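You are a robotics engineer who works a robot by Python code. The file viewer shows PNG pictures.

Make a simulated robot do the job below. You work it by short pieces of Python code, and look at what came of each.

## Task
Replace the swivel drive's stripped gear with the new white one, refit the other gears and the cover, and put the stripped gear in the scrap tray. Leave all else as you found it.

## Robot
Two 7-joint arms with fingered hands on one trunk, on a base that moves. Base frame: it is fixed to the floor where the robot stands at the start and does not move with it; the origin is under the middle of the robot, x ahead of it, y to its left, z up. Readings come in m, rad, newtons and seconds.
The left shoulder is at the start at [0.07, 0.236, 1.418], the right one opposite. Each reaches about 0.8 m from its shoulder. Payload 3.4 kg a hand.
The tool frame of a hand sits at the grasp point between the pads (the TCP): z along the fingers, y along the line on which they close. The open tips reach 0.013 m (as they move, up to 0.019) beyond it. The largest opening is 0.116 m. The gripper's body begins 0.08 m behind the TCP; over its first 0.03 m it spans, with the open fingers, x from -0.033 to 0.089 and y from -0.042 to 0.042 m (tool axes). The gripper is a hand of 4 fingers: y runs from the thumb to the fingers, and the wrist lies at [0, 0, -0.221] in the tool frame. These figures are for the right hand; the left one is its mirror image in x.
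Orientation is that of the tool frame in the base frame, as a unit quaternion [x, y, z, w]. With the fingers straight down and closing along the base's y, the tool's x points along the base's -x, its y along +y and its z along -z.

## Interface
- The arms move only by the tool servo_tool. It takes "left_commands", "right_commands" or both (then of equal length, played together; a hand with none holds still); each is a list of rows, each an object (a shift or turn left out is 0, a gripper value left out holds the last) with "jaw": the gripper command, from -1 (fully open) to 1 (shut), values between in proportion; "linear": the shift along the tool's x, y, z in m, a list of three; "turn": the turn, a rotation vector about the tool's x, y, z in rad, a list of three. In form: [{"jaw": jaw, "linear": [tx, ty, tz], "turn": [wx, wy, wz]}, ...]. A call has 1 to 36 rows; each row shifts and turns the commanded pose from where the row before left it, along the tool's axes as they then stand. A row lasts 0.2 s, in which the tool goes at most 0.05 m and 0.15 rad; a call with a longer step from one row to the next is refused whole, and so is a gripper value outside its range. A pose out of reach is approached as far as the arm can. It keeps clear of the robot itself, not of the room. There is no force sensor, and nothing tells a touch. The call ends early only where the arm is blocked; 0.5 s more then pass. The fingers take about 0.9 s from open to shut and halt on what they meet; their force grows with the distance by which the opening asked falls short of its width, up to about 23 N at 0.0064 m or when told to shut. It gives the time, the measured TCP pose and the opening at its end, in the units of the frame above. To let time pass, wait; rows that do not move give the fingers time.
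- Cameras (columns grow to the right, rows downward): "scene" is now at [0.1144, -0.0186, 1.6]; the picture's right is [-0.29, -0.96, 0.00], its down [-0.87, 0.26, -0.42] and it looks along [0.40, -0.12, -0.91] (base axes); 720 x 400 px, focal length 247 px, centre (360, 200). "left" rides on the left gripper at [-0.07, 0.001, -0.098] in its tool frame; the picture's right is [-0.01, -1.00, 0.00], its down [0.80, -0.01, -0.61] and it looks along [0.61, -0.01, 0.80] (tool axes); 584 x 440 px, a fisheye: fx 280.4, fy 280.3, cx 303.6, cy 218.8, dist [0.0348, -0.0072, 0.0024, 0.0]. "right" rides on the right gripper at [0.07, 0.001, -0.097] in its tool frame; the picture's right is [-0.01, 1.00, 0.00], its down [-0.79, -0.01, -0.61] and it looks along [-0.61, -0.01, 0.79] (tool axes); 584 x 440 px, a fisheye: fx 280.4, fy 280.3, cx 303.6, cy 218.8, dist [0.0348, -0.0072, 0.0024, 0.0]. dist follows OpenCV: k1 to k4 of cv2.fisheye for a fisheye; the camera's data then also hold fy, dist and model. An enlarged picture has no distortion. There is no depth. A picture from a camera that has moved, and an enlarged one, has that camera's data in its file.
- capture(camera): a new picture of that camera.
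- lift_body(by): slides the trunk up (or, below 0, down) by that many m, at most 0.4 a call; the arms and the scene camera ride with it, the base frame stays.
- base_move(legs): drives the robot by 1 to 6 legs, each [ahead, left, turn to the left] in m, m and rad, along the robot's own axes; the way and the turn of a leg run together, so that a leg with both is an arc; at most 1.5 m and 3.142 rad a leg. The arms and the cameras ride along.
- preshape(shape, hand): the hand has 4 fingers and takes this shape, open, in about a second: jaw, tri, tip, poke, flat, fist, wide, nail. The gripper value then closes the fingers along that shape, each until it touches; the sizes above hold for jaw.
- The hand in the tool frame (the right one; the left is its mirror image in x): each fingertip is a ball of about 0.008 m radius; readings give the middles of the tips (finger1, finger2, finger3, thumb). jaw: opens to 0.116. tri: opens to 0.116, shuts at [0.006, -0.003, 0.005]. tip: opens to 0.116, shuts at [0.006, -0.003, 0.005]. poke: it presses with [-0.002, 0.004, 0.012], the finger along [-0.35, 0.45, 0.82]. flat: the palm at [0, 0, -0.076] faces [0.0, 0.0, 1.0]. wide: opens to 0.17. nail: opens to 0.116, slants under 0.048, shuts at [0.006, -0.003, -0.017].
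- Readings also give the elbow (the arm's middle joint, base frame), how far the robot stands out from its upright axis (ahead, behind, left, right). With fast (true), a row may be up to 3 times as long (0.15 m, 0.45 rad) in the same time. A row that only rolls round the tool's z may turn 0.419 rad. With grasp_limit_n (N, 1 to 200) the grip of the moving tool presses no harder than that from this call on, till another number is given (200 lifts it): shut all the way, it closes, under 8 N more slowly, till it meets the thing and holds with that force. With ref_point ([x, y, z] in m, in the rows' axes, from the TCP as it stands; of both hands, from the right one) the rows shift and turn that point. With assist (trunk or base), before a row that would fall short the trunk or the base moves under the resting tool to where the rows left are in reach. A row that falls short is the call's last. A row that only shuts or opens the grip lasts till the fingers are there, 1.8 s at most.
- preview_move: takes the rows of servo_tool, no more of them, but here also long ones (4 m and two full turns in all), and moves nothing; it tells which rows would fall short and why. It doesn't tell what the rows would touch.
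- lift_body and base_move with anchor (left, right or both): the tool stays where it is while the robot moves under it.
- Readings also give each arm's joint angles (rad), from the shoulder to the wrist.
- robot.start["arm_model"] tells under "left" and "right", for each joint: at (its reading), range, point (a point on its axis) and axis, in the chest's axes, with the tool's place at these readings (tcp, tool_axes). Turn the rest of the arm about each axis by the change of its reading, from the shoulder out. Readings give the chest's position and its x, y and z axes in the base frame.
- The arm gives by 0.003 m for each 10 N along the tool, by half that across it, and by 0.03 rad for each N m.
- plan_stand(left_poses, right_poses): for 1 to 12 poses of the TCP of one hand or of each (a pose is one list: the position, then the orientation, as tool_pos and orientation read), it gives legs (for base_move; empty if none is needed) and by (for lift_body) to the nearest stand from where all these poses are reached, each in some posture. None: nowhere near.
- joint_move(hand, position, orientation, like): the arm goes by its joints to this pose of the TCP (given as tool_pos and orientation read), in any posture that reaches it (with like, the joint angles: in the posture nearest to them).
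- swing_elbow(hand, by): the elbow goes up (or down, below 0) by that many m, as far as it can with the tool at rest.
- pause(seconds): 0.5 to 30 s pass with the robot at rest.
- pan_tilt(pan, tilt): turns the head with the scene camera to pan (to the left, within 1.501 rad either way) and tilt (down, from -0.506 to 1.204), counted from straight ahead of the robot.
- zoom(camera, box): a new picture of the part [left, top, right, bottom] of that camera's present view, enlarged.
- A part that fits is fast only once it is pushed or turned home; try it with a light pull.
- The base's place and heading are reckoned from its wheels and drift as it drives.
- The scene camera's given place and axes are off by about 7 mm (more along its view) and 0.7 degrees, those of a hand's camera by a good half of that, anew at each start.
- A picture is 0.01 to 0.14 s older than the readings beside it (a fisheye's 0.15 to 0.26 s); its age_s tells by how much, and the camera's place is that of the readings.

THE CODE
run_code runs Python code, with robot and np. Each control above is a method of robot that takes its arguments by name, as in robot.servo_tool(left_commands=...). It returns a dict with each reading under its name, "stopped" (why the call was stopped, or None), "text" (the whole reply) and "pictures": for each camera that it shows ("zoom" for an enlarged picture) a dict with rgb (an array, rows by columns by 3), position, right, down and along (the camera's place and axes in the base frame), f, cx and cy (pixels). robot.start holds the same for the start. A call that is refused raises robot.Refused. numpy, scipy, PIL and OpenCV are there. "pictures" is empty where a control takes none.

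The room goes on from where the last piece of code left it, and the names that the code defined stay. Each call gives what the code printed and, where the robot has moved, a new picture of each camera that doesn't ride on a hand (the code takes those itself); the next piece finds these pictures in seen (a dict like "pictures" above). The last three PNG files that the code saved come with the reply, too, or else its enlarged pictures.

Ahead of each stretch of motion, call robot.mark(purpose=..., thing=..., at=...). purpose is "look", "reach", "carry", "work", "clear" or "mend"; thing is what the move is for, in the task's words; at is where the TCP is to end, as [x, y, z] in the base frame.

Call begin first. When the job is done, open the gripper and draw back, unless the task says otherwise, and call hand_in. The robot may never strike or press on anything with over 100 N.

Request:
begin()

```text
The code runs in /workdir/runs/start0.
t: 0.0
left_tool_pos: [0.3973, 0.1872, 1.0048]
left_orientation: [0.0, 1.0, 0.0, -0.001]
left_grip_width: 0.1158
left_shape: jaw
left_fingertips: [[-0.0184, 0.0657, 0.0048], [0.0185, 0.0661, 0.0047], [0.0185, -0.0661, 0.0051], [-0.0184, -0.0666, 0.0042]]
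left_joint angles: [0.178, 0.466, -0.492, 1.915, 0.51, -1.82, 2.173]
left_elbow: [0.1389, 0.3459, 1.1742]
right_tool_pos: [0.3714, -0.1755, 1.0582]
right_orientation: [0.001, 1.0, 0.0, -0.001]
right_grip_width: 0.1157
right_shape: jaw
right_fingertips: [[0.0192, 0.0661, 0.0049], [-0.0191, 0.0661, 0.0047], [-0.0183, -0.0659, 0.0043], [0.0198, -0.0663, 0.0053]]
right_joint angles: [0.428, 0.75, -0.784, 2.11, 0.848, -1.791, -0.62]
right_elbow: [0.1769, -0.4083, 1.2307]
trunk travel left (down, up): [-0.925, 0.015]
robot x, y, heading: [0.0027, -0.0019, 0.001]
stands out: [0.492, 0.263, 0.418, 0.482]
chest position: [0.0022, 0.0003, 1.4175]
chest axes: [[1.0, 0.0, -0.002], [0.0, 1.0, 0.0002], [0.002, -0.0002, 1.0]]
head pan, tilt: [-0.291, 1.138]
at 0 s; pictures: scene
```

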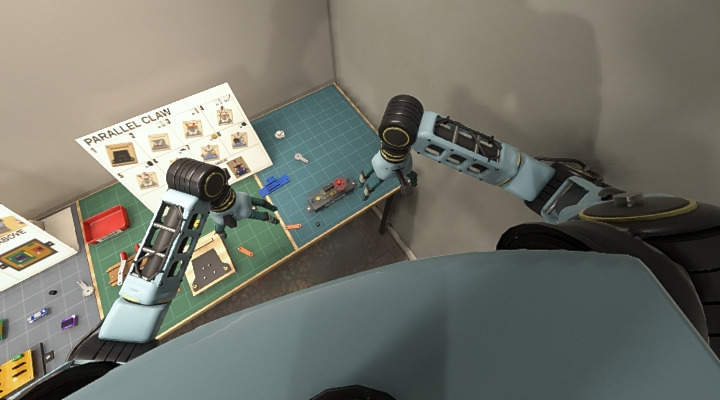

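```python
print(robot.start.keys())
print(robot.start['text'] if 'text' in robot.start else '')
from PIL import Image
def sv(p,name): Image.fromarray(p['rgb']).save(name)
r=robot.zoom(camera='scene',box=[240,100,400,260]); sv(r['pictures']['zoom'],'z1.png')
print(r['text'])
r=robot.zoom(camera='scene',box=[60,70,290,300]); sv(r['pictures']['zoom'],'z2.png')
r=robot.zoom(camera='scene',box=[0,190,160,400]); sv(r['pictures']['zoom'],'z3.png')
```

```text
dict_keys(['stopped', 'text', 't', 'left_tool_pos', 'left_orientation', 'left_grip_width', 'left_shape', 'left_fingertips', 'left_joint angles', 'left_elbow', 'right_tool_pos', 'right_orientation', 'right_grip_width', 'right_shape', 'right_fingertips', 'right_joint angles', 'right_elbow', 'trunk travel left (down, up)', 'robot x, y, heading', 'stands out', 'chest position', 'chest axes', 'head pan, tilt', 'pictures', 'arm_model'])
t: 0.0
left_tool_pos: [0.3973, 0.1872, 1.0048]
left_orientation: [0.0, 1.0, 0.0, -0.001]
left_grip_width: 0.1158
left_shape: jaw
left_fingertips: [[-0.0184, 0.0657, 0.0048], [0.0185, 0.0661, 0.0047], [0.0185, -0.0661, 0.0051], [-0.0184, -0.0666, 0.0042]]
left_joint angles: [0.178, 0.466, -0.492, 1.915, 0.51, -1.82, 2.173]
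left_elbow: [0.1389, 0.3459, 1.1742]
right_tool_pos: [0.3714, -0.1755, 1.0582]
right_orientation: [0.001, 1.0, 0.0, -0.001]
right_grip_width: 0.1157
right_shape: jaw
right_fingertips: [[0.0192, 0.0661, 0.0049], [-0.0191, 0.0661, 0.0047], [-0.0183, -0.0659, 0.0043], [0.0198, -0.0663, 0.0053]]
right_joint angles: [0.428, 0.75, -0.784, 2.11, 0.848, -1.791, -0.62]
right_elbow: [0.1769, -0.4083, 1.2307]
trunk travel left (down, up): [-0.925, 0.015]
robot x, y, heading: [0.0027, -0.0019, 0.001]
stands out: [0.492, 0.263, 0.418, 0.482]
chest position: [0.0022, 0.0003, 1.4175]
chest axes: [[1.0, 0.0, -0.002], [0.0, 1.0, 0.0002], [0.002, -0.0002, 1.0]]
head pan, tilt: [-0.291, 1.138]
2.50 times; it has an f, cx and cy of its own
at 0 s; pictures: z1.png, z2.png, z3.png
```

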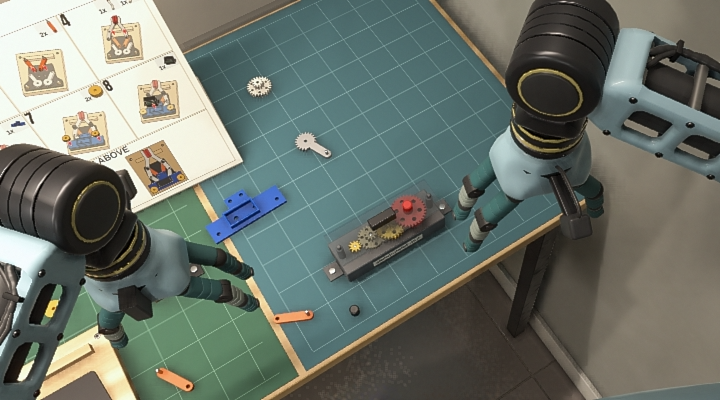

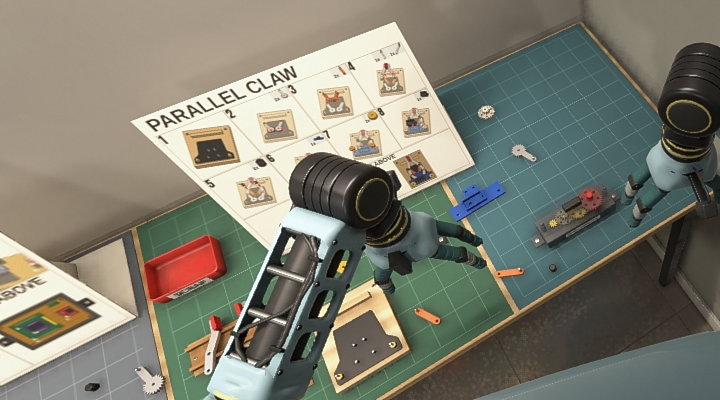

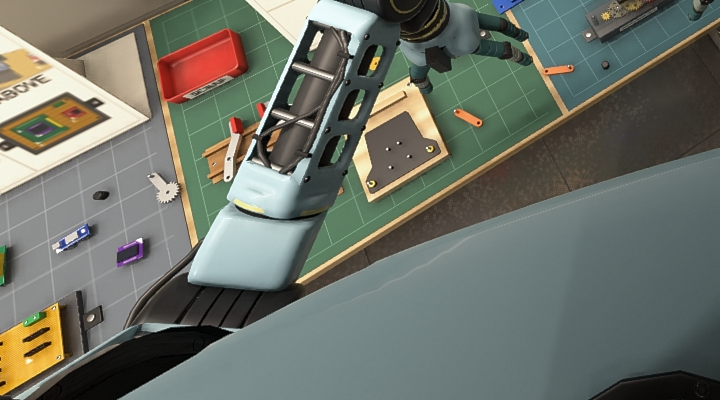

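```python
r=robot.zoom(camera='scene',box=[300,165,367,225]); sv(r['pictures']['zoom'],'z1.png'); Z1=r['pictures']['zoom']
print({k:v for k,v in Z1.items() if k!='rgb'})
r=robot.capture(camera='right'); sv(r['pictures']['right'],'z2.png'); R0=r['pictures']['right']
print({k:v for k,v in R0.items() if k!='rgb'})
r=robot.capture(camera='left'); sv(r['pictures']['left'],'z3.png'); L0=r['pictures']['left']
print(robot.start['arm_model'])
```

```text
{'position': array([ 0.1144, -0.0186,  1.6   ]), 'right': array([-2.868e-01, -9.580e-01,  4.000e-04]), 'down': array([-0.8704,  0.2604, -0.4178]), 'along': array([ 0.4001, -0.1202, -0.9085]), 'f': 1648.1, 'cx': 536.7, 'cy': 233.3, 'age_s': 0.119}
{'position': array([ 0.3023, -0.1746,  1.1549]), 'right': array([ 9.300e-03,  9.999e-01, -5.000e-04]), 'down': array([ 0.7963, -0.0071,  0.6049]), 'along': array([ 0.6048, -0.006 , -0.7963]), 'f': 280.4, 'cx': 303.6, 'cy': 218.8, 'fy': 280.3, 'dist': array([ 0.0348, -0.0072,  0.0024,  0.    ]), 'model': 'fisheye', 'age_s': 0.227}
{'left': {'at': [0.1782, 0.46565, -0.49288, 1.91498, 0.50964, -1.81968, 2.17363], 'range': [[-1.15192, 2.96706], [-0.40143, 2.56563], [-2.56563, 2.56563], [0.03491, 2.51327], [-2.86234, 2.86234], [-2.00713, 2.00713], [-3.00197, 3.00197]], 'point': [[0.0672, 0.1694, 0.0002], [0.0672, 0.2363, 0.0002], [0.0803, 0.2731, -0.0719], [0.1369, 0.347, -0.2417], [0.2275, 0.3016, -0.2418], [0.3921, 0.1882, -0.1905], [0.3922, 0.1882, -0.2455]], 'axis': [[0.0, -1.0, 0.0002], [0.9838, 0.0, 0.1793], [-0.1602, -0.4489, 0.8791], [-0.3946, -0.7873, -0.4739], [-0.7977, 0.5494, -0.2487], [-0.5669, -0.8238, -0.0015], [-0.0028, 0.0001, 1.0]], 'slides': [False, False, False, False, False, False, False], 'tcp': [0.3927, 0.1882, -0.4119], 'tool_axes': [[-1.0, -0.0001, -0.0028], [-0.0001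, 1.0, -0.0001], [0.0028, -0.0001, -1.0]]}, 'right': {'at': [0.42743, 0.75102, -0.78453, 2.11045, 0.84823, -1.79001, -0.62012], 'range': [[-1.15192, 2.96706], [-0.40143, 2.56563], [-2.56563, 2.56563], [0.03491, 2.51327], [-2.86234, 2.86234], [-2.00713, 2.00713], [-3.00197, 3.00197]], 'point': [[0.0672, -0.169, 0.0003], [0.0672, -0.2359, 0.0003], [0.0921, -0.2919, -0.0543], [0.1746, -0.4077, -0.1856], [0.2497, -0.3398, -0.1829], [0.3669, -0.176, -0.1378], [0.367, -0.176, -0.1928]], 'axis': [[0.0, -1.0, 0.0002], [-0.9092, -0.0001, -0.4163], [0.3044, -0.6824, -0.6646], [0.4412, -0.5173, 0.7333], [0.5678, 0.7937, 0.2182], [0.813, -0.5822, 0.002], [0.0021, -0.0005, -1.0]], 'slides': [False, False, False, False, False, False, False], 'tcp': [0.3673, -0.1761, -0.3593], 'tool_axes': [[-1.0, 0.0013, -0.0021], [0.0013, 1.0, -0.0005], [0.0021, -0.0005, -1.0]]}}
at 0 s; pictures: z1.png, z2.png, z3.png
```

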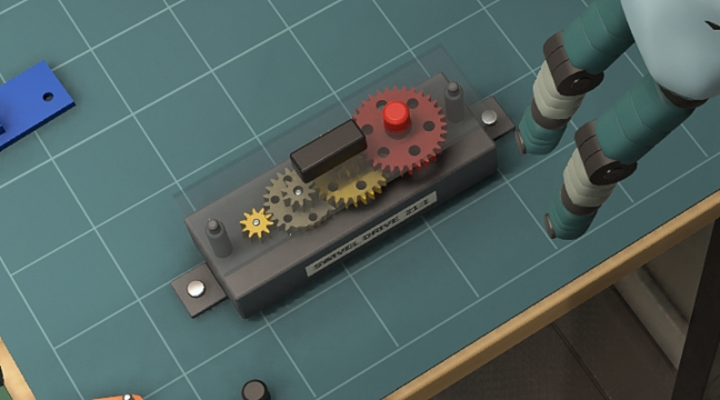

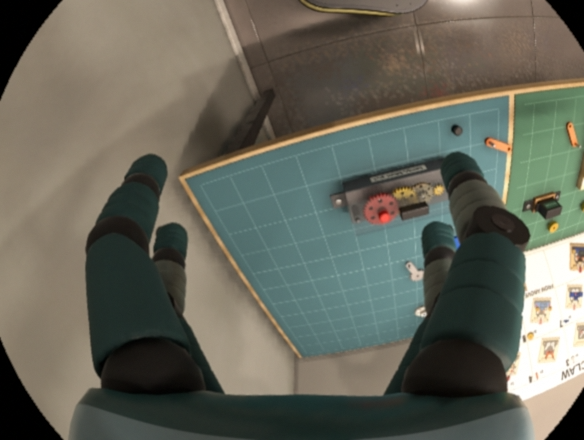

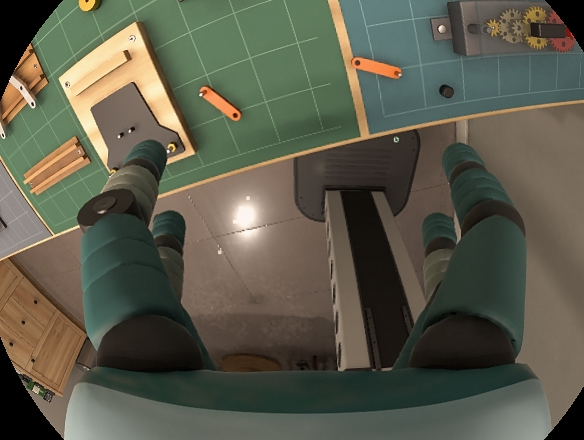

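```python
r=robot.zoom(camera='right',box=[325,150,455,240]); sv(r['pictures']['zoom'],'z1.png'); ZR=r['pictures']['zoom']
print({k:v for k,v in ZR.items() if k!='rgb'}, ZR['rgb'].shape)
r=robot.zoom(camera='left',box=[425,0,584,100]); sv(r['pictures']['zoom'],'z2.png'); ZL=r['pictures']['zoom']
print({k:v for k,v in ZL.items() if k!='rgb'})
r=robot.zoom(camera='scene',box=[262,118,322,172]); sv(r['pictures']['zoom'],'z3.png'); ZW=r['pictures']['zoom']
print({k:v for k,v in ZW.items() if k!='rgb'})
```

```text
{'position': array([ 0.3023, -0.1746,  1.1549]), 'right': array([ 9.300e-03,  9.999e-01, -5.000e-04]), 'down': array([ 0.7963, -0.0071,  0.6049]), 'along': array([ 0.6048, -0.006 , -0.7963]), 'f': 1105.1, 'cx': -84.8, 'cy': 397.9, 'age_s': 0.227} (584, 584, 3)
{'position': array([0.4678, 0.1879, 1.1031]), 'right': array([ 0.0094, -1.    ,  0.    ]), 'down': array([-0.7941, -0.0075,  0.6078]), 'along': array([-0.6077, -0.0058, -0.7941]), 'f': 350.3, 'cx': -167.5, 'cy': 751.1, 'age_s': 0.239}
{'position': array([ 0.1144, -0.0186,  1.6   ]), 'right': array([-2.868e-01, -9.580e-01,  4.000e-04]), 'down': array([-0.8704,  0.2604, -0.4178]), 'along': array([ 0.4001, -0.1202, -0.9085]), 'f': 1831.2, 'cx': 863.7, 'cy': 607.4, 'age_s': 0.119}
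at 0 s; pictures: z1.png, z2.png, z3.png
```

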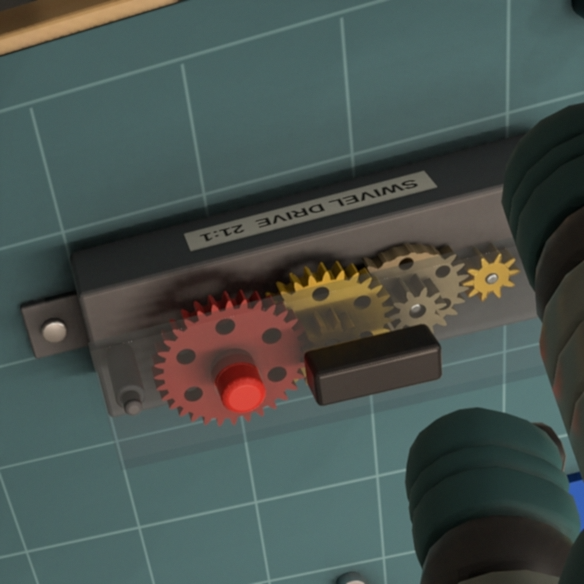

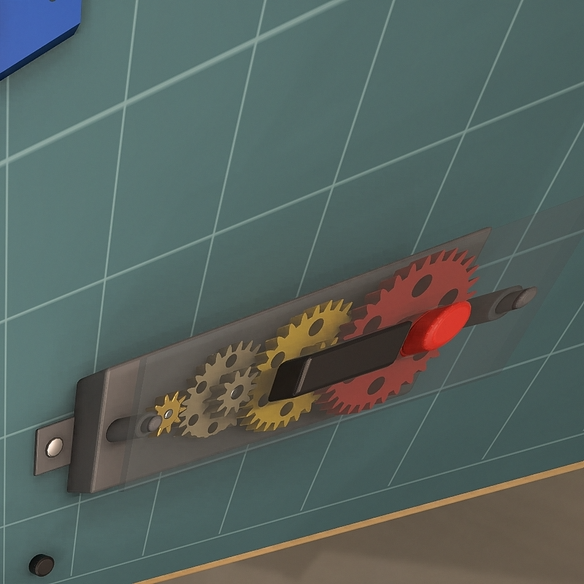

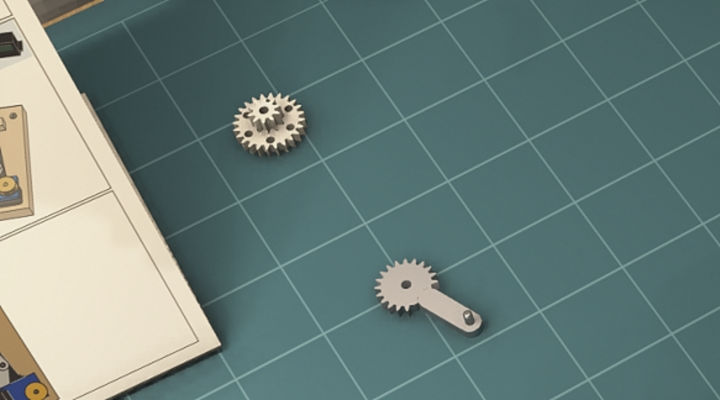

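```python
import cv2, pickle
def up(p,name,k=2):
    im=Image.fromarray(p['rgb']); im=im.resize((im.width*k,im.height*k),Image.LANCZOS); im.save(name)
r=robot.zoom(camera='scene',box=[310,172,358,212]); Z2=r['pictures']['zoom']; up(Z2,'z1.png')
print({k:v for k,v in Z2.items() if k!='rgb'}, r['text'])
r=robot.zoom(camera='right',box=[360,170,445,230]); ZR2=r['pictures']['zoom']; up(ZR2,'z2.png')
print({k:v for k,v in ZR2.items() if k!='rgb'}, r['text'])
r=robot.zoom(camera='left',box=[470,0,584,60]); ZL2=r['pictures']['zoom']; up(ZL2,'z3.png')
print({k:v for k,v in ZL2.items() if k!='rgb'}, r['text'])
```

```text
{'position': array([ 0.1144, -0.0186,  1.6   ]), 'right': array([-2.868e-01, -9.580e-01,  4.000e-04]), 'down': array([-0.8704,  0.2604, -0.4178]), 'along': array([ 0.4001, -0.1202, -0.9085]), 'f': 2472.1, 'cx': 620.0, 'cy': 280.0, 'age_s': 0.119} 10.00 times; it has an f, cx and cy of its own
{'position': array([ 0.3023, -0.1746,  1.1549]), 'right': array([ 9.300e-03,  9.999e-01, -5.000e-04]), 'down': array([ 0.7963, -0.0071,  0.6049]), 'along': array([ 0.6048, -0.006 , -0.7963]), 'f': 1674.8, 'cx': -341.2, 'cy': 415.2, 'age_s': 0.227} 5.97 times; it has an f, cx and cy of its own
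{'position': array([0.4678, 0.1879, 1.1031]), 'right': array([ 0.0094, -1.    ,  0.    ]), 'down': array([-0.7941, -0.0075,  0.6078]), 'along': array([-0.6077, -0.0058, -0.7941]), 'f': 409.2, 'cx': -293.7, 'cy': 877.3, 'age_s': 0.239} 1.46 times; it has an f, cx and cy of its own
at 0 s; pictures: z1.png, z2.png, z3.png
```

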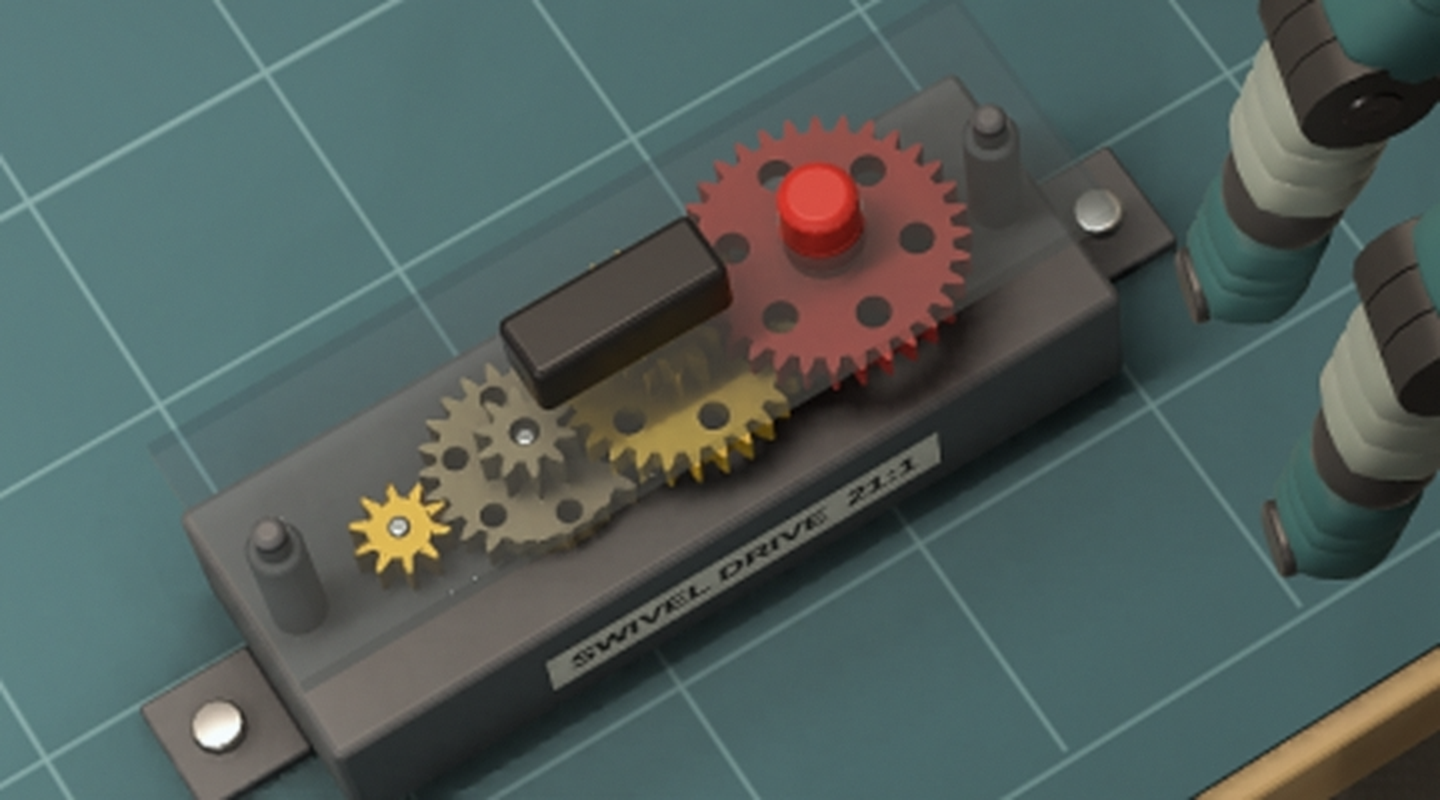

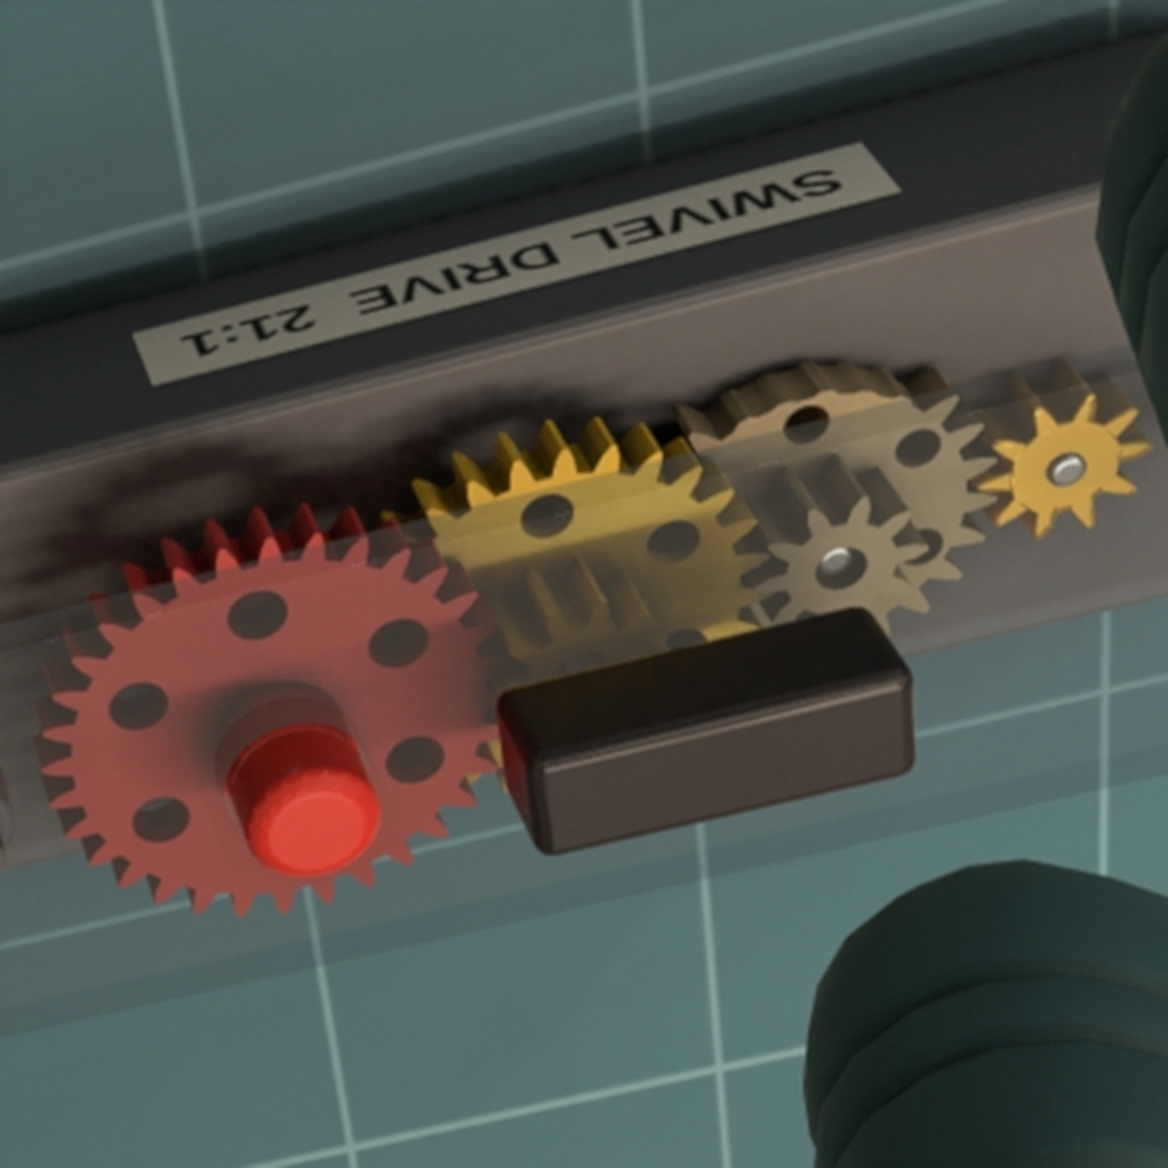

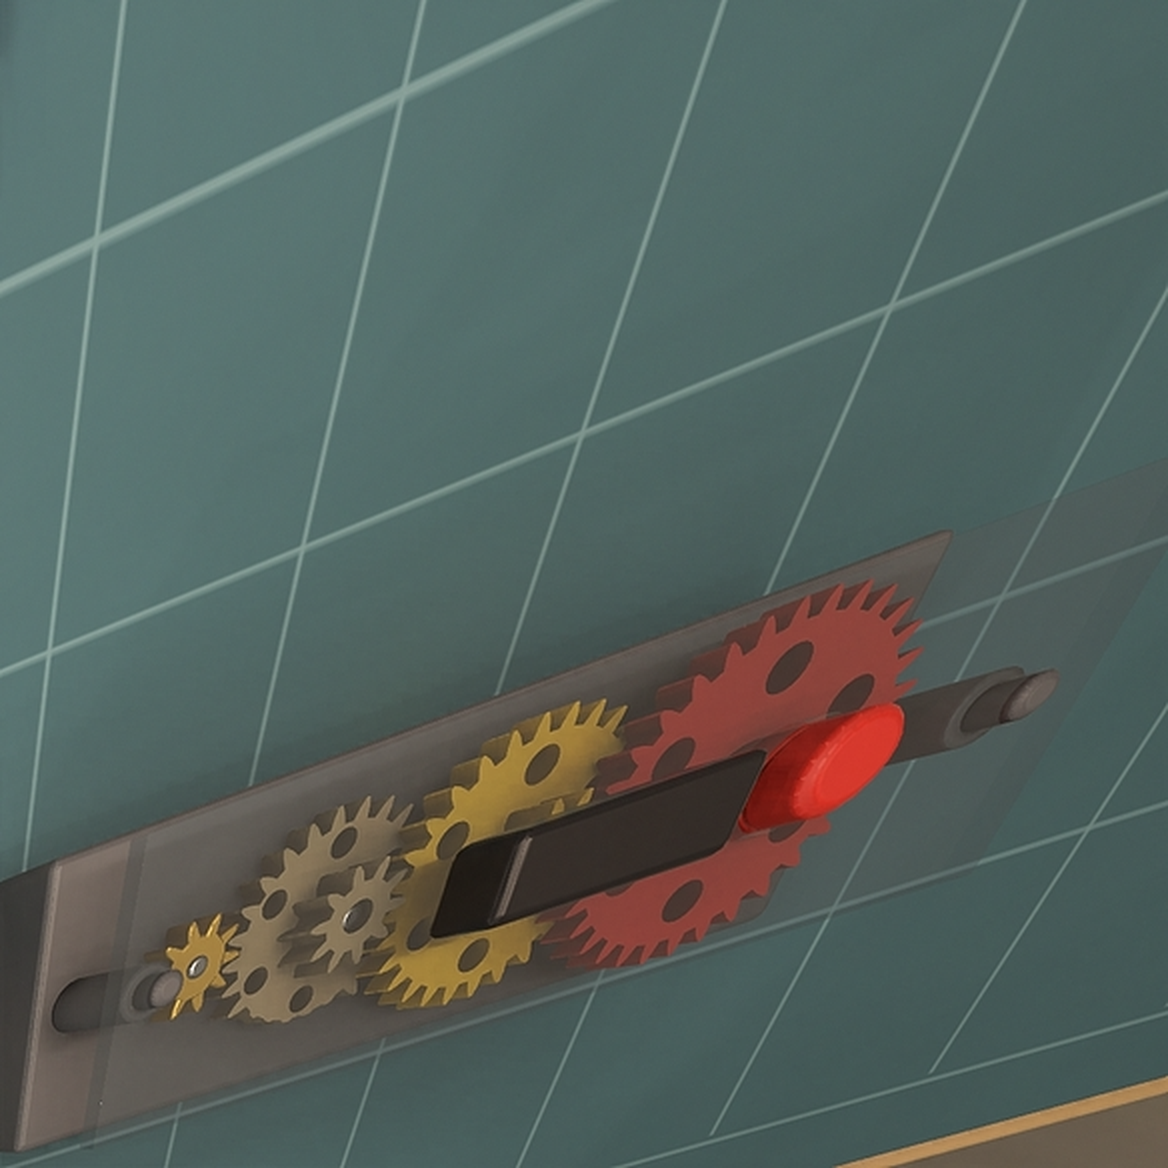

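```python
from scipy.spatial.transform import Rotation as Rot
from scipy.optimize import least_squares
np.set_printoptions(precision=4,suppress=True,linewidth=150)
def ray(p,u,v,k=1):
    u=u/k; v=v/k
    if p.get('model')=='fisheye':
        K=np.array([[p['f'],0,p['cx']],[0,p['fy'],p['cy']],[0,0,1]])
        x,y=cv2.fisheye.undistortPoints(np.array([[[u,v]]],float),K,np.array(p['dist'],float))[0,0]
    else:
        x=(u-p['cx'])/p['f']; y=(v-p['cy'])/p['f']
    d=x*np.array(p['right'])+y*np.array(p['down'])+np.array(p['along'])
    return np.array(p['position']),d/np.linalg.norm(d)
def tri(rays):
    A=np.zeros((3,3));b=np.zeros(3)
    for o,d in rays:
        M=np.eye(3)-np.outer(d,d);A+=M;b+=M@o
    X=np.linalg.solve(A,b)
    return X,np.array([np.linalg.norm(np.cross(X-o,d)) for o,d in rays])
def onz(p,u,v,z,k=1):
    o,d=ray(p,u,v,k); return o+d*(z-o[2])/d[2]
def proj(p,X,k=1):
    d=np.atleast_2d(np.array(X,float))-np.array(p['position'])
    x=d@np.array(p['right']);y=d@np.array(p['down']);z=d@np.array(p['along'])
    if p.get('model')=='fisheye':
        r=np.hypot(x,y);th=np.arctan2(r,z);k1,k2,k3,k4=p['dist']
        td=th*(1+k1*th**2+k2*th**4+k3*th**6+k4*th**8); s=td/np.maximum(r,1e-9)
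        o=np.c_[p['f']*x*s+p['cx'],p['fy']*y*s+p['cy']]
    else: o=np.c_[p['f']*x/z+p['cx'],p['f']*y/z+p['cy']]
    return (o*k).squeeze()
obs={
'boltL':[(Z2,218,724,2),(ZL,54,447,1)],
'boltR':[(Z2,1097,211,2),(ZR,54,331,1)],
'postL':[(Z2,271,535,2),(ZL2,164,990,2)],
'postR':[(Z2,989,119,2),(ZL2,1033,694,2),(ZR,133,407,1)],
'pin':[(Z2,399,526,2),(ZR2,1068,468,2),(ZL2,197,966,2)],
'g1':[(Z2,525,436,2),(ZR2,836,560,2),(ZL2,350,918,2)],
'red':[(Z2,818,195,2),(ZR2,314,830,2),(ZL2,848,762,2)],
'hA':[(Z2,503,323,2),(ZR2,913,770,2),(ZL2,527,840,2)],
'hB':[(Z2,688,219,2),(ZR2,550,852,2),(ZL2,765,752,2)],
'hC':[(Z2,724,268,2),(ZR2,542,768,2),(ZL2,724,847,2)],
'hD':[(Z2,538,375,2),(ZR2,908,677,2),(ZL2,497,920,2)],
'knob':[(Z1,255,390,1),(ZL,42,565,1)],
}
for n,o in obs.items():
    print(n,*tri([ray(*a) for a in o]))
    if len(o)==3: print('    hands only',*tri([ray(*a) for a in o[1:]]))
```

```text
boltL [0.4839 0.053  0.8155] [0.0037 0.0037]
boltR [ 0.5498 -0.1214  0.7853] [0. 0.]
postL [0.4892 0.0333 0.8697] [0.0036 0.0036]
postR [ 0.53   -0.1023  0.8663] [0.004  0.0045 0.0038]
    hands only [ 0.5305 -0.1053  0.8658] [0.0035 0.0035]
pin [0.4948 0.0128 0.8448] [0.0029 0.0035 0.0052]
    hands only [0.4952 0.011  0.8447] [0.0041 0.0041]
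g1 [ 0.5022 -0.0117  0.8506] [0.0032 0.0033 0.0049]
    hands only [ 0.5026 -0.0138  0.8505] [0.0038 0.0038]
red [ 0.5201 -0.0695  0.8737] [0.0034 0.0031 0.0042]
    hands only [ 0.5207 -0.0719  0.8735] [0.0031 0.0031]
hA [ 0.5082 -0.013   0.8805] [0.0029 0.0031 0.0047]
    hands only [ 0.5087 -0.0149  0.8805] [0.0036 0.0036]
hB [ 0.5192 -0.047   0.8794] [0.0031 0.0031 0.0047]
    hands only [ 0.5198 -0.049   0.8794] [0.0035 0.0035]
hC [ 0.5079 -0.0504  0.88  ] [0.003  0.0031 0.0045]
    hands only [ 0.5084 -0.0525  0.8799] [0.0035 0.0035]
hD [ 0.4976 -0.0164  0.8798] [0.0029 0.0034 0.0051]
    hands only [ 0.498  -0.0183  0.8798] [0.004 0.004]
knob [0.4195 0.036  0.8162] [0.0029 0.0029]
at 0 s; pictures: none, as the robot has not moved
```

```python
def ortho(p,x0,x1,y0,y1,z,res,name=None,grid=None):
    xs=np.arange(x1,x0,-res); ys=np.arange(y1,y0,-res)
    X,Y=np.meshgrid(xs,ys,indexing='ij')
    uv=proj(p,np.c_[X.ravel(),Y.ravel(),np.full(X.size,z)]).reshape(X.shape+(2,)).astype(np.float32)
    im=cv2.remap(np.ascontiguousarray(p['rgb']),uv[...,0]-0.5,uv[...,1]-0.5,cv2.INTER_CUBIC)
    if grid:
        for x in np.arange(np.ceil(x0/grid)*grid,x1,grid):
            r_=int((x1-x)/res); cv2.line(im,(0,r_),(12,r_),(255,255,0),1); cv2.putText(im,'%.3f'%x,(14,r_+4),0,0.4,(255,255,0))
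        for y in np.arange(np.ceil(y0/grid)*grid,y1,grid):
            c=int((y1-y)/res); cv2.line(im,(c,0),(c,12),(255,255,0),1); cv2.putText(im,'%.3f'%y,(c-18,24),0,0.4,(255,255,0))
    if name: Image.fromarray(im).save(name)
    return im
ZB=robot.zoom(camera='scene',box=[70,70,400,300])['pictures']['zoom']
ortho(ZB,0.3,0.95,-0.4,0.75,0.805,0.001,'z1.png',0.1)
ZT=robot.zoom(camera='scene',box=[72,195,142,255])['pictures']['zoom']; up(ZT,'z2.png')
ZW2=robot.zoom(camera='scene',box=[266,122,294,146])['pictures']['zoom']; up(ZW2,'z3.png')
print(onz(ZW,264,110,0.82), onz(ZW,406,285,0.81))
```

```text
[0.8309 0.1019 0.82  ] [0.7057 0.0508 0.81  ]
at 0 s; pictures: z1.png, z2.png, z3.png
```

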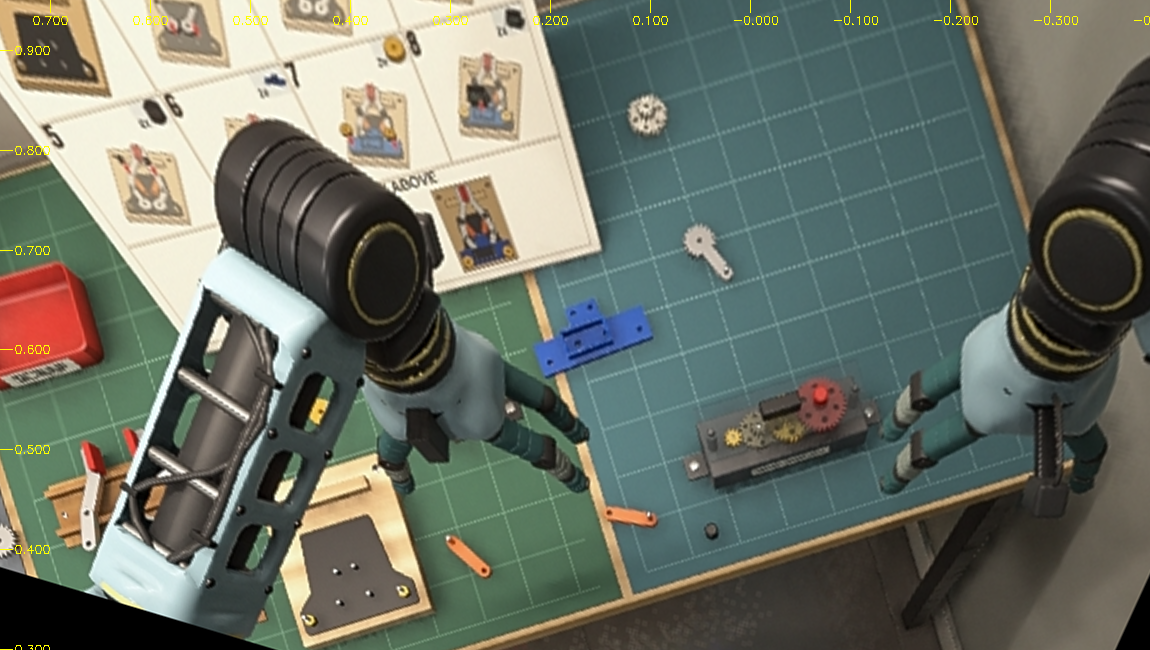

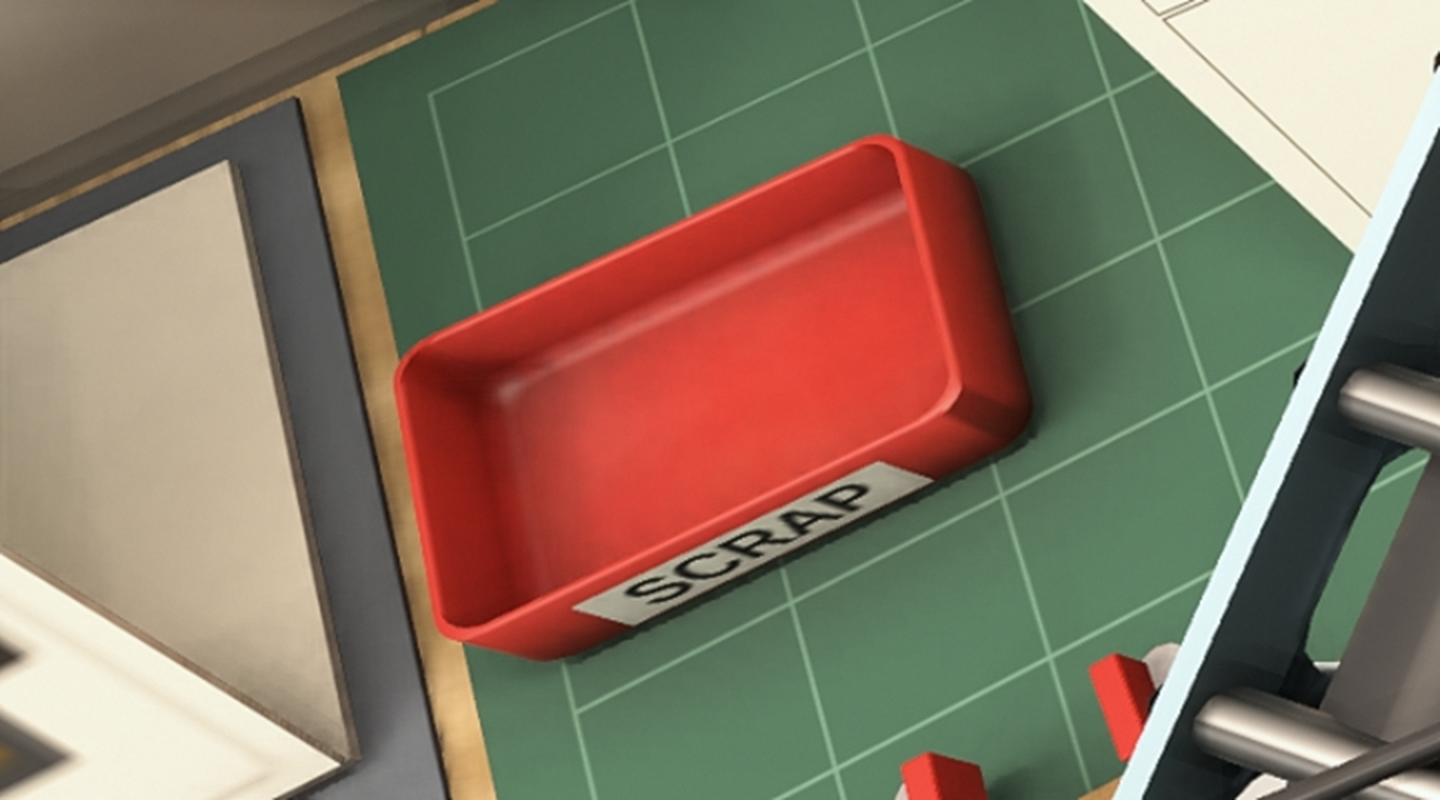

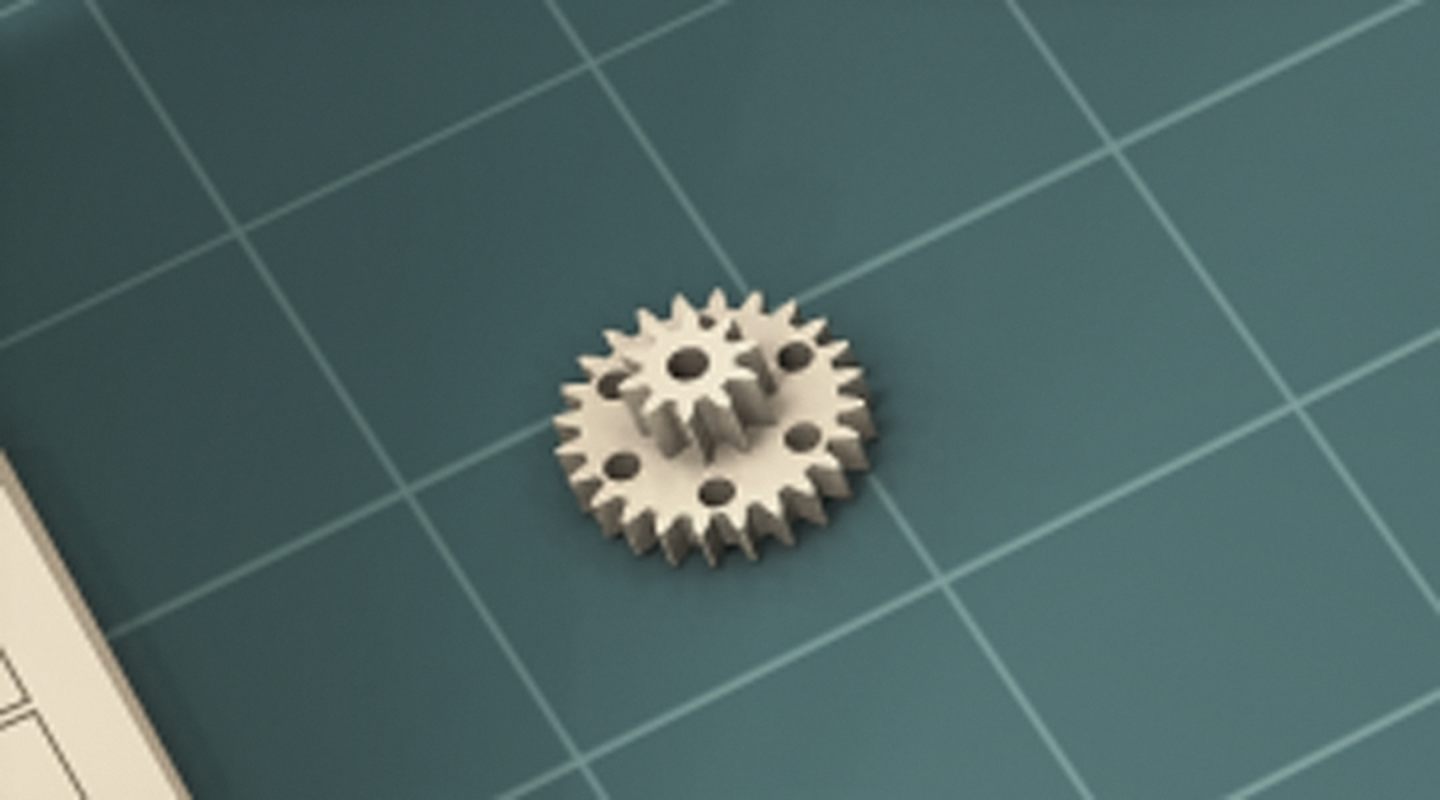

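```python
from scipy.ndimage import map_coordinates, gaussian_filter1d
def camRT(p):
    R=np.c_[p['right'],p['down'],p['along']].astype(float)
    U,_,Vt=np.linalg.svd(R); T=np.eye(4); T[:3,:3]=U@Vt; T[:3,3]=p['position']; return T
def withT(p,T):
    q=dict(p); q['position']=T[:3,3].copy(); q['right']=T[:3,0].copy(); q['down']=T[:3,1].copy(); q['along']=T[:3,2].copy(); return q
def mkT(rv,t):
    T=np.eye(4); T[:3,:3]=Rot.from_rotvec(rv).as_matrix(); T[:3,3]=t; return T
inv=np.linalg.inv
def ap(T,X): return np.asarray(X,float)@T[:3,:3].T+T[:3,3]
ZG=robot.zoom(camera='scene',box=[255,85,400,250])['pictures']['zoom']
ortho(ZG,0.35,0.95,-0.35,0.2,0.805,0.0005,'z1.png',0.05)
S0=robot.start['pictures']['scene']
ZF=robot.zoom(camera='scene',box=[360,160,460,270])['pictures']['zoom']; up(ZF,'z2.png')
```

```text
at 0 s; pictures: z1.png, z2.png
```

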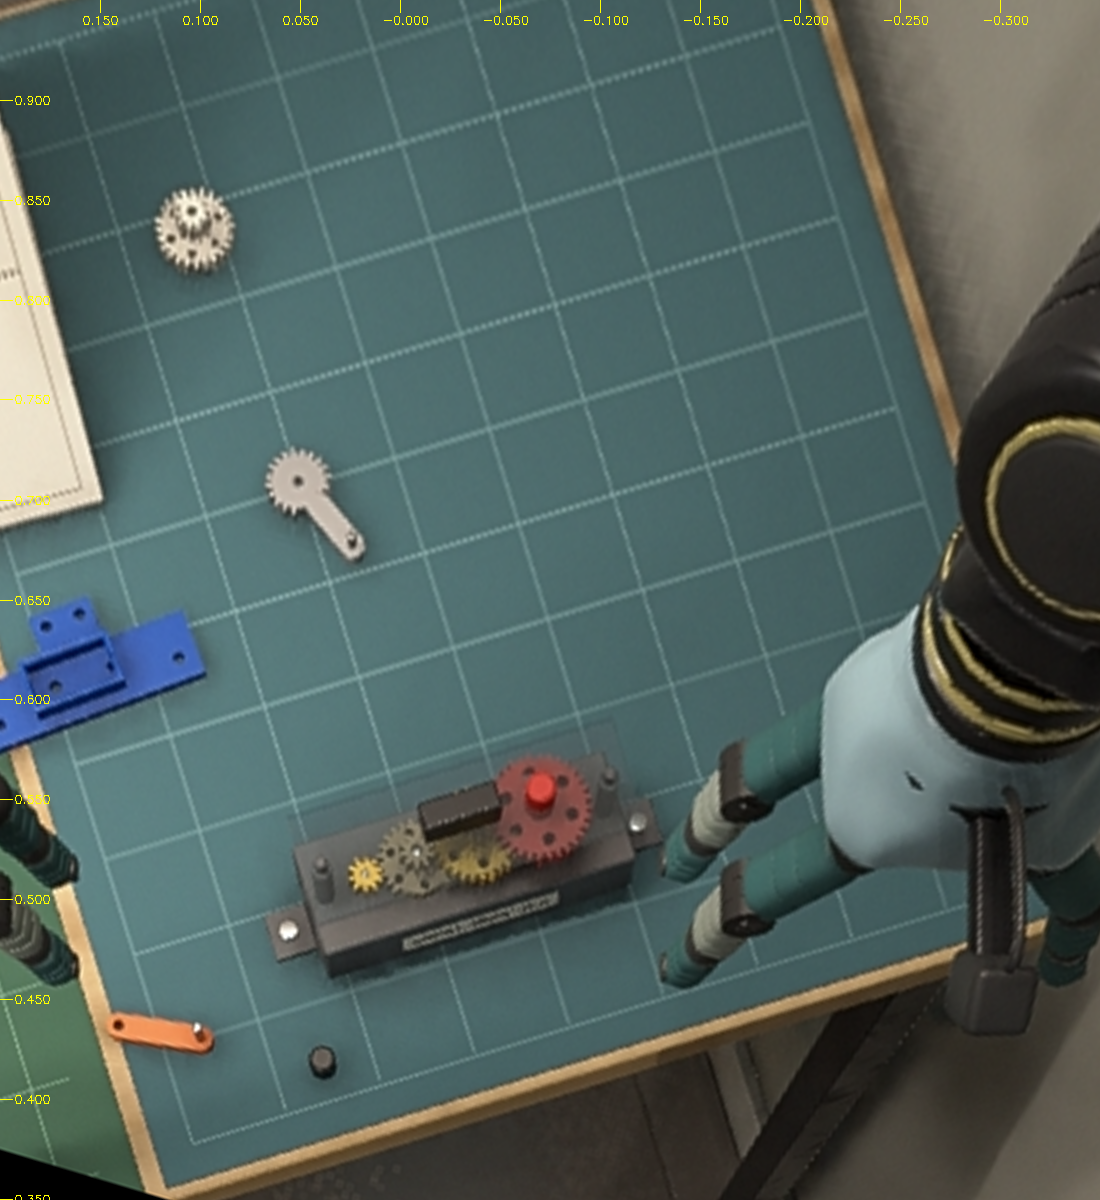

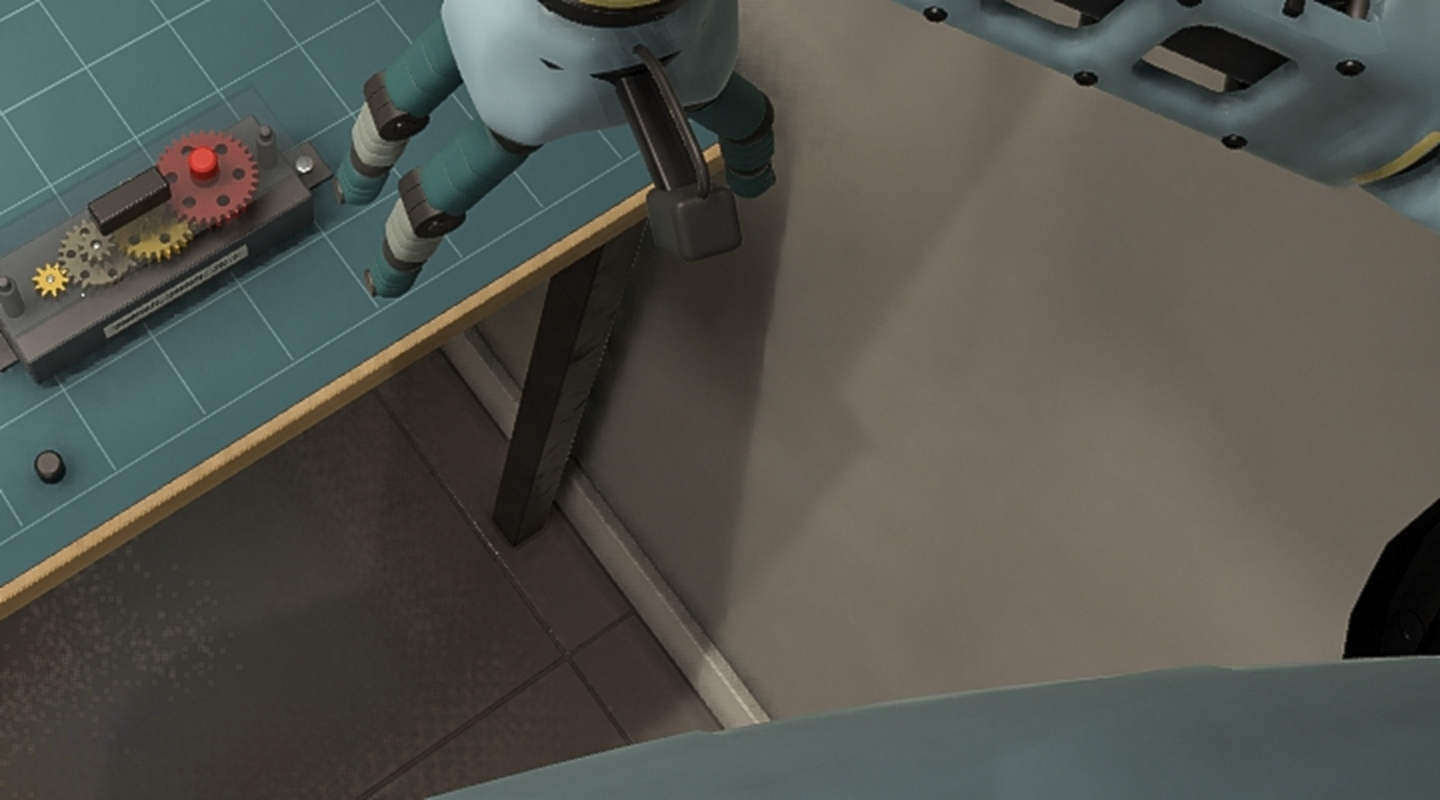

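```python
PIT=0.05
NU,NV=12,9   # u: 0..NU (into table), v: 0..-NV (to the right)
def grid_samples(p,TMC,win,step=0.004):
    """p picture, TMC camera pose in the mat frame; returns list of (axis,value,xn,yn)"""
    q=withT(p,TMC); rgb=p['rgb'].astype(np.float32); H,W=rgb.shape[:2]
    g=rgb.mean(2)
    P=[];AX=[]
    for i in range(0,NU):
        for t in np.arange(0.001,(NV-1)*PIT,step):
            if abs((t+PIT/2)%PIT-PIT/2)>0.003+win*0.5: P.append((i*PIT,-t,0));AX.append(0)
    for j in range(0,NV):
        for t in np.arange(0.001,(NU-1)*PIT,step):
            if abs((t+PIT/2)%PIT-PIT/2)>0.003+win*0.5: P.append((t,-j*PIT,0));AX.append(1)
    P=np.array(P);AX=np.array(AX)
    zc=(P-TMC[:3,3])@TMC[:3,2]; uv=proj(q,P)
    ok=(zc>0.02)&(uv[:,0]>4)&(uv[:,0]<W-4)&(uv[:,1]>4)&(uv[:,1]<H-4)
    P=P[ok];AX=AX[ok]
    if len(P)==0: return np.zeros((0,4))
    ds=0.0001; s=np.arange(-win-0.003,win+0.003+1e-9,ds); N=np.eye(3)[AX]; Tn=np.eye(3)[1-AX]
    prof=0;col=0
    for a in (-0.001,0,0.001):
        Q=P[:,None,:]+s[None,:,None]*N[:,None,:]+a*Tn[:,None,:]
        uv=proj(q,Q.reshape(-1,3))
        c=np.stack([map_coordinates(rgb[...,k],[uv[:,1]-0.5,uv[:,0]-0.5],order=1,mode='constant',cval=0) for k in range(3)],-1).reshape(len(P),len(s),3)
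        col=col+c/3
    prof=col.mean(2)
    resp=-gaussian_filter1d(prof,7,axis=1,order=2)*49
    out=[]
    for n in range(len(P)):
        k=np.argmax(resp[n,30:-30])+30
        if k<=30 or k>=len(s)-31: continue
        a,b=col[n,k-24],col[n,k+24]; m=prof[n,k]; bg=(a.mean()+b.mean())/2
        if not(m>bg*1.10 and abs(a.mean()-b.mean())<0.35*(m-bg)): continue
        if not(a[1]>a[0]*1.12 and a[2]>a[0]*1.08 and a[2]>0.88*a[1] and b[1]>b[0]*1.12 and bg>40): continue
        y0,y1,y2=resp[n,k-1:k+2]; off=0.5*(y0-y2)/(y0-2*y1+y2)
        X=P[n]+(s[k]+off*ds)*N[n]; d=(X-TMC[:3,3])@TMC[:3,:3]
        out.append((AX[n],P[n,AX[n]],d[0]/d[2],d[1]/d[2]))
    return np.array(out).reshape(-1,4)
def grid_res(T,S):
    d=np.c_[S[:,2],S[:,3],np.ones(len(S))]@T[:3,:3].T
    X=T[:3,3]-d*(T[2,3]/d[:,2])[:,None]
    r=np.where(S[:,0]==0,X[:,0],X[:,1])-S[:,1]
    dist=np.linalg.norm(X-T[:3,3],axis=1)
    return r/dist*np.abs(d[:,2]/np.linalg.norm(d,axis=1))**0.5
def fit_grid(ps,T0,wins=(0.012,0.004,0.0015),verbose=True):
    T=T0.copy()
    for w in wins:
        S=np.vstack([grid_samples(p,T,w) for p in ps])
        f=lambda x: grid_res(T@mkT(x[:3],x[3:]),S)*1000
        x=np.zeros(6)
        for fs in ((5,1) if w>0.005 else (0.5,)):
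            sol=least_squares(f,x,loss='cauchy',f_scale=fs,x_scale=0.01); x=sol.x
        T=T@mkT(x[:3],x[3:]); r=f(x)
    if verbose: print('n',len(S),'med res mrad %.3f'%np.median(abs(r)),'inl %.2f'%np.mean(abs(r)<1.5))
    return T,S
def tiles(cam):
    if cam=='scene': raise
    bs=[[142+i*160,60+j*150,142+i*160+160,60+j*150+150] for i in range(2) for j in range(2)]
    return [robot.zoom(camera=cam,box=b)['pictures']['zoom'] for b in bs]
TBM=mkT([0,0,np.radians(17.3)],[0.382,0.105,0.796])
sc=[robot.zoom(camera='scene',box=b)['pictures']['zoom'] for b in ([260,80,390,150],[250,140,400,200],[260,190,400,255])]
TS,SS=fit_grid(sc,inv(TBM)@camRT(sc[0]))
rt=[robot.zoom(camera='right',box=b)['pictures']['zoom'] for b in ([190,130,320,260],[320,100,450,230],[240,230,350,340],[330,220,440,330],[430,90,520,180])]
TR,SR=fit_grid(rt,inv(TBM)@camRT(rt[0]))
lt=[robot.zoom(camera='left',box=b)['pictures']['zoom'] for b in ([340,0,460,130],[450,0,560,120])]
TL,SL=fit_grid(lt,inv(TBM)@camRT(lt[0]))
for n,p,T in(('s',sc[0],TS),('r',rt[0],TR),('l',lt[0],TL)):
    B=camRT(p)@inv(T); print(n,B[:3,3],np.degrees(Rot.from_matrix(B[:3,:3]).as_rotvec()), 'cam in mat',T[:3,3])
for u,v in((632,612),(717,724),(440,350),(520,440)): print('wall foot',ap(inv(TBM),onz(ZF,u,v,0,2)))
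print('elbow',ap(inv(TBM),robot.start['right_elbow']),'robot',ap(inv(TBM),[0,0,0]))
```

```text
n 2131 med res mrad 0.054 inl 1.00
n 1406 med res mrad 0.072 inl 1.00
n 531 med res mrad 0.078 inl 1.00
s [0.3816 0.1054 0.795 ] [ 0.1405 -0.3825 17.1874] cam in mat [-0.2863 -0.0383  0.8071]
r [0.3734 0.1009 0.807 ] [ 0.062  -0.3517 16.703 ] cam in mat [-0.1451 -0.2434  0.3489]
l [0.382  0.0979 0.8051] [ 0.0001 -0.1026 16.6525] cam in mat [0.1085 0.0615 0.2978]
wall foot [-0.0871 -0.4783 -0.796 ]
wall foot [-0.2087 -0.479  -0.796 ]
wall foot [ 0.2205 -0.482  -0.796 ]
wall foot [ 0.103  -0.4917 -0.796 ]
elbow [-0.3485 -0.4291  0.4347] robot [-0.3959  0.0133 -0.796 ]
at 0 s; pictures: 026_zoom.png, 027_zoom.png, 028_zoom.png
```

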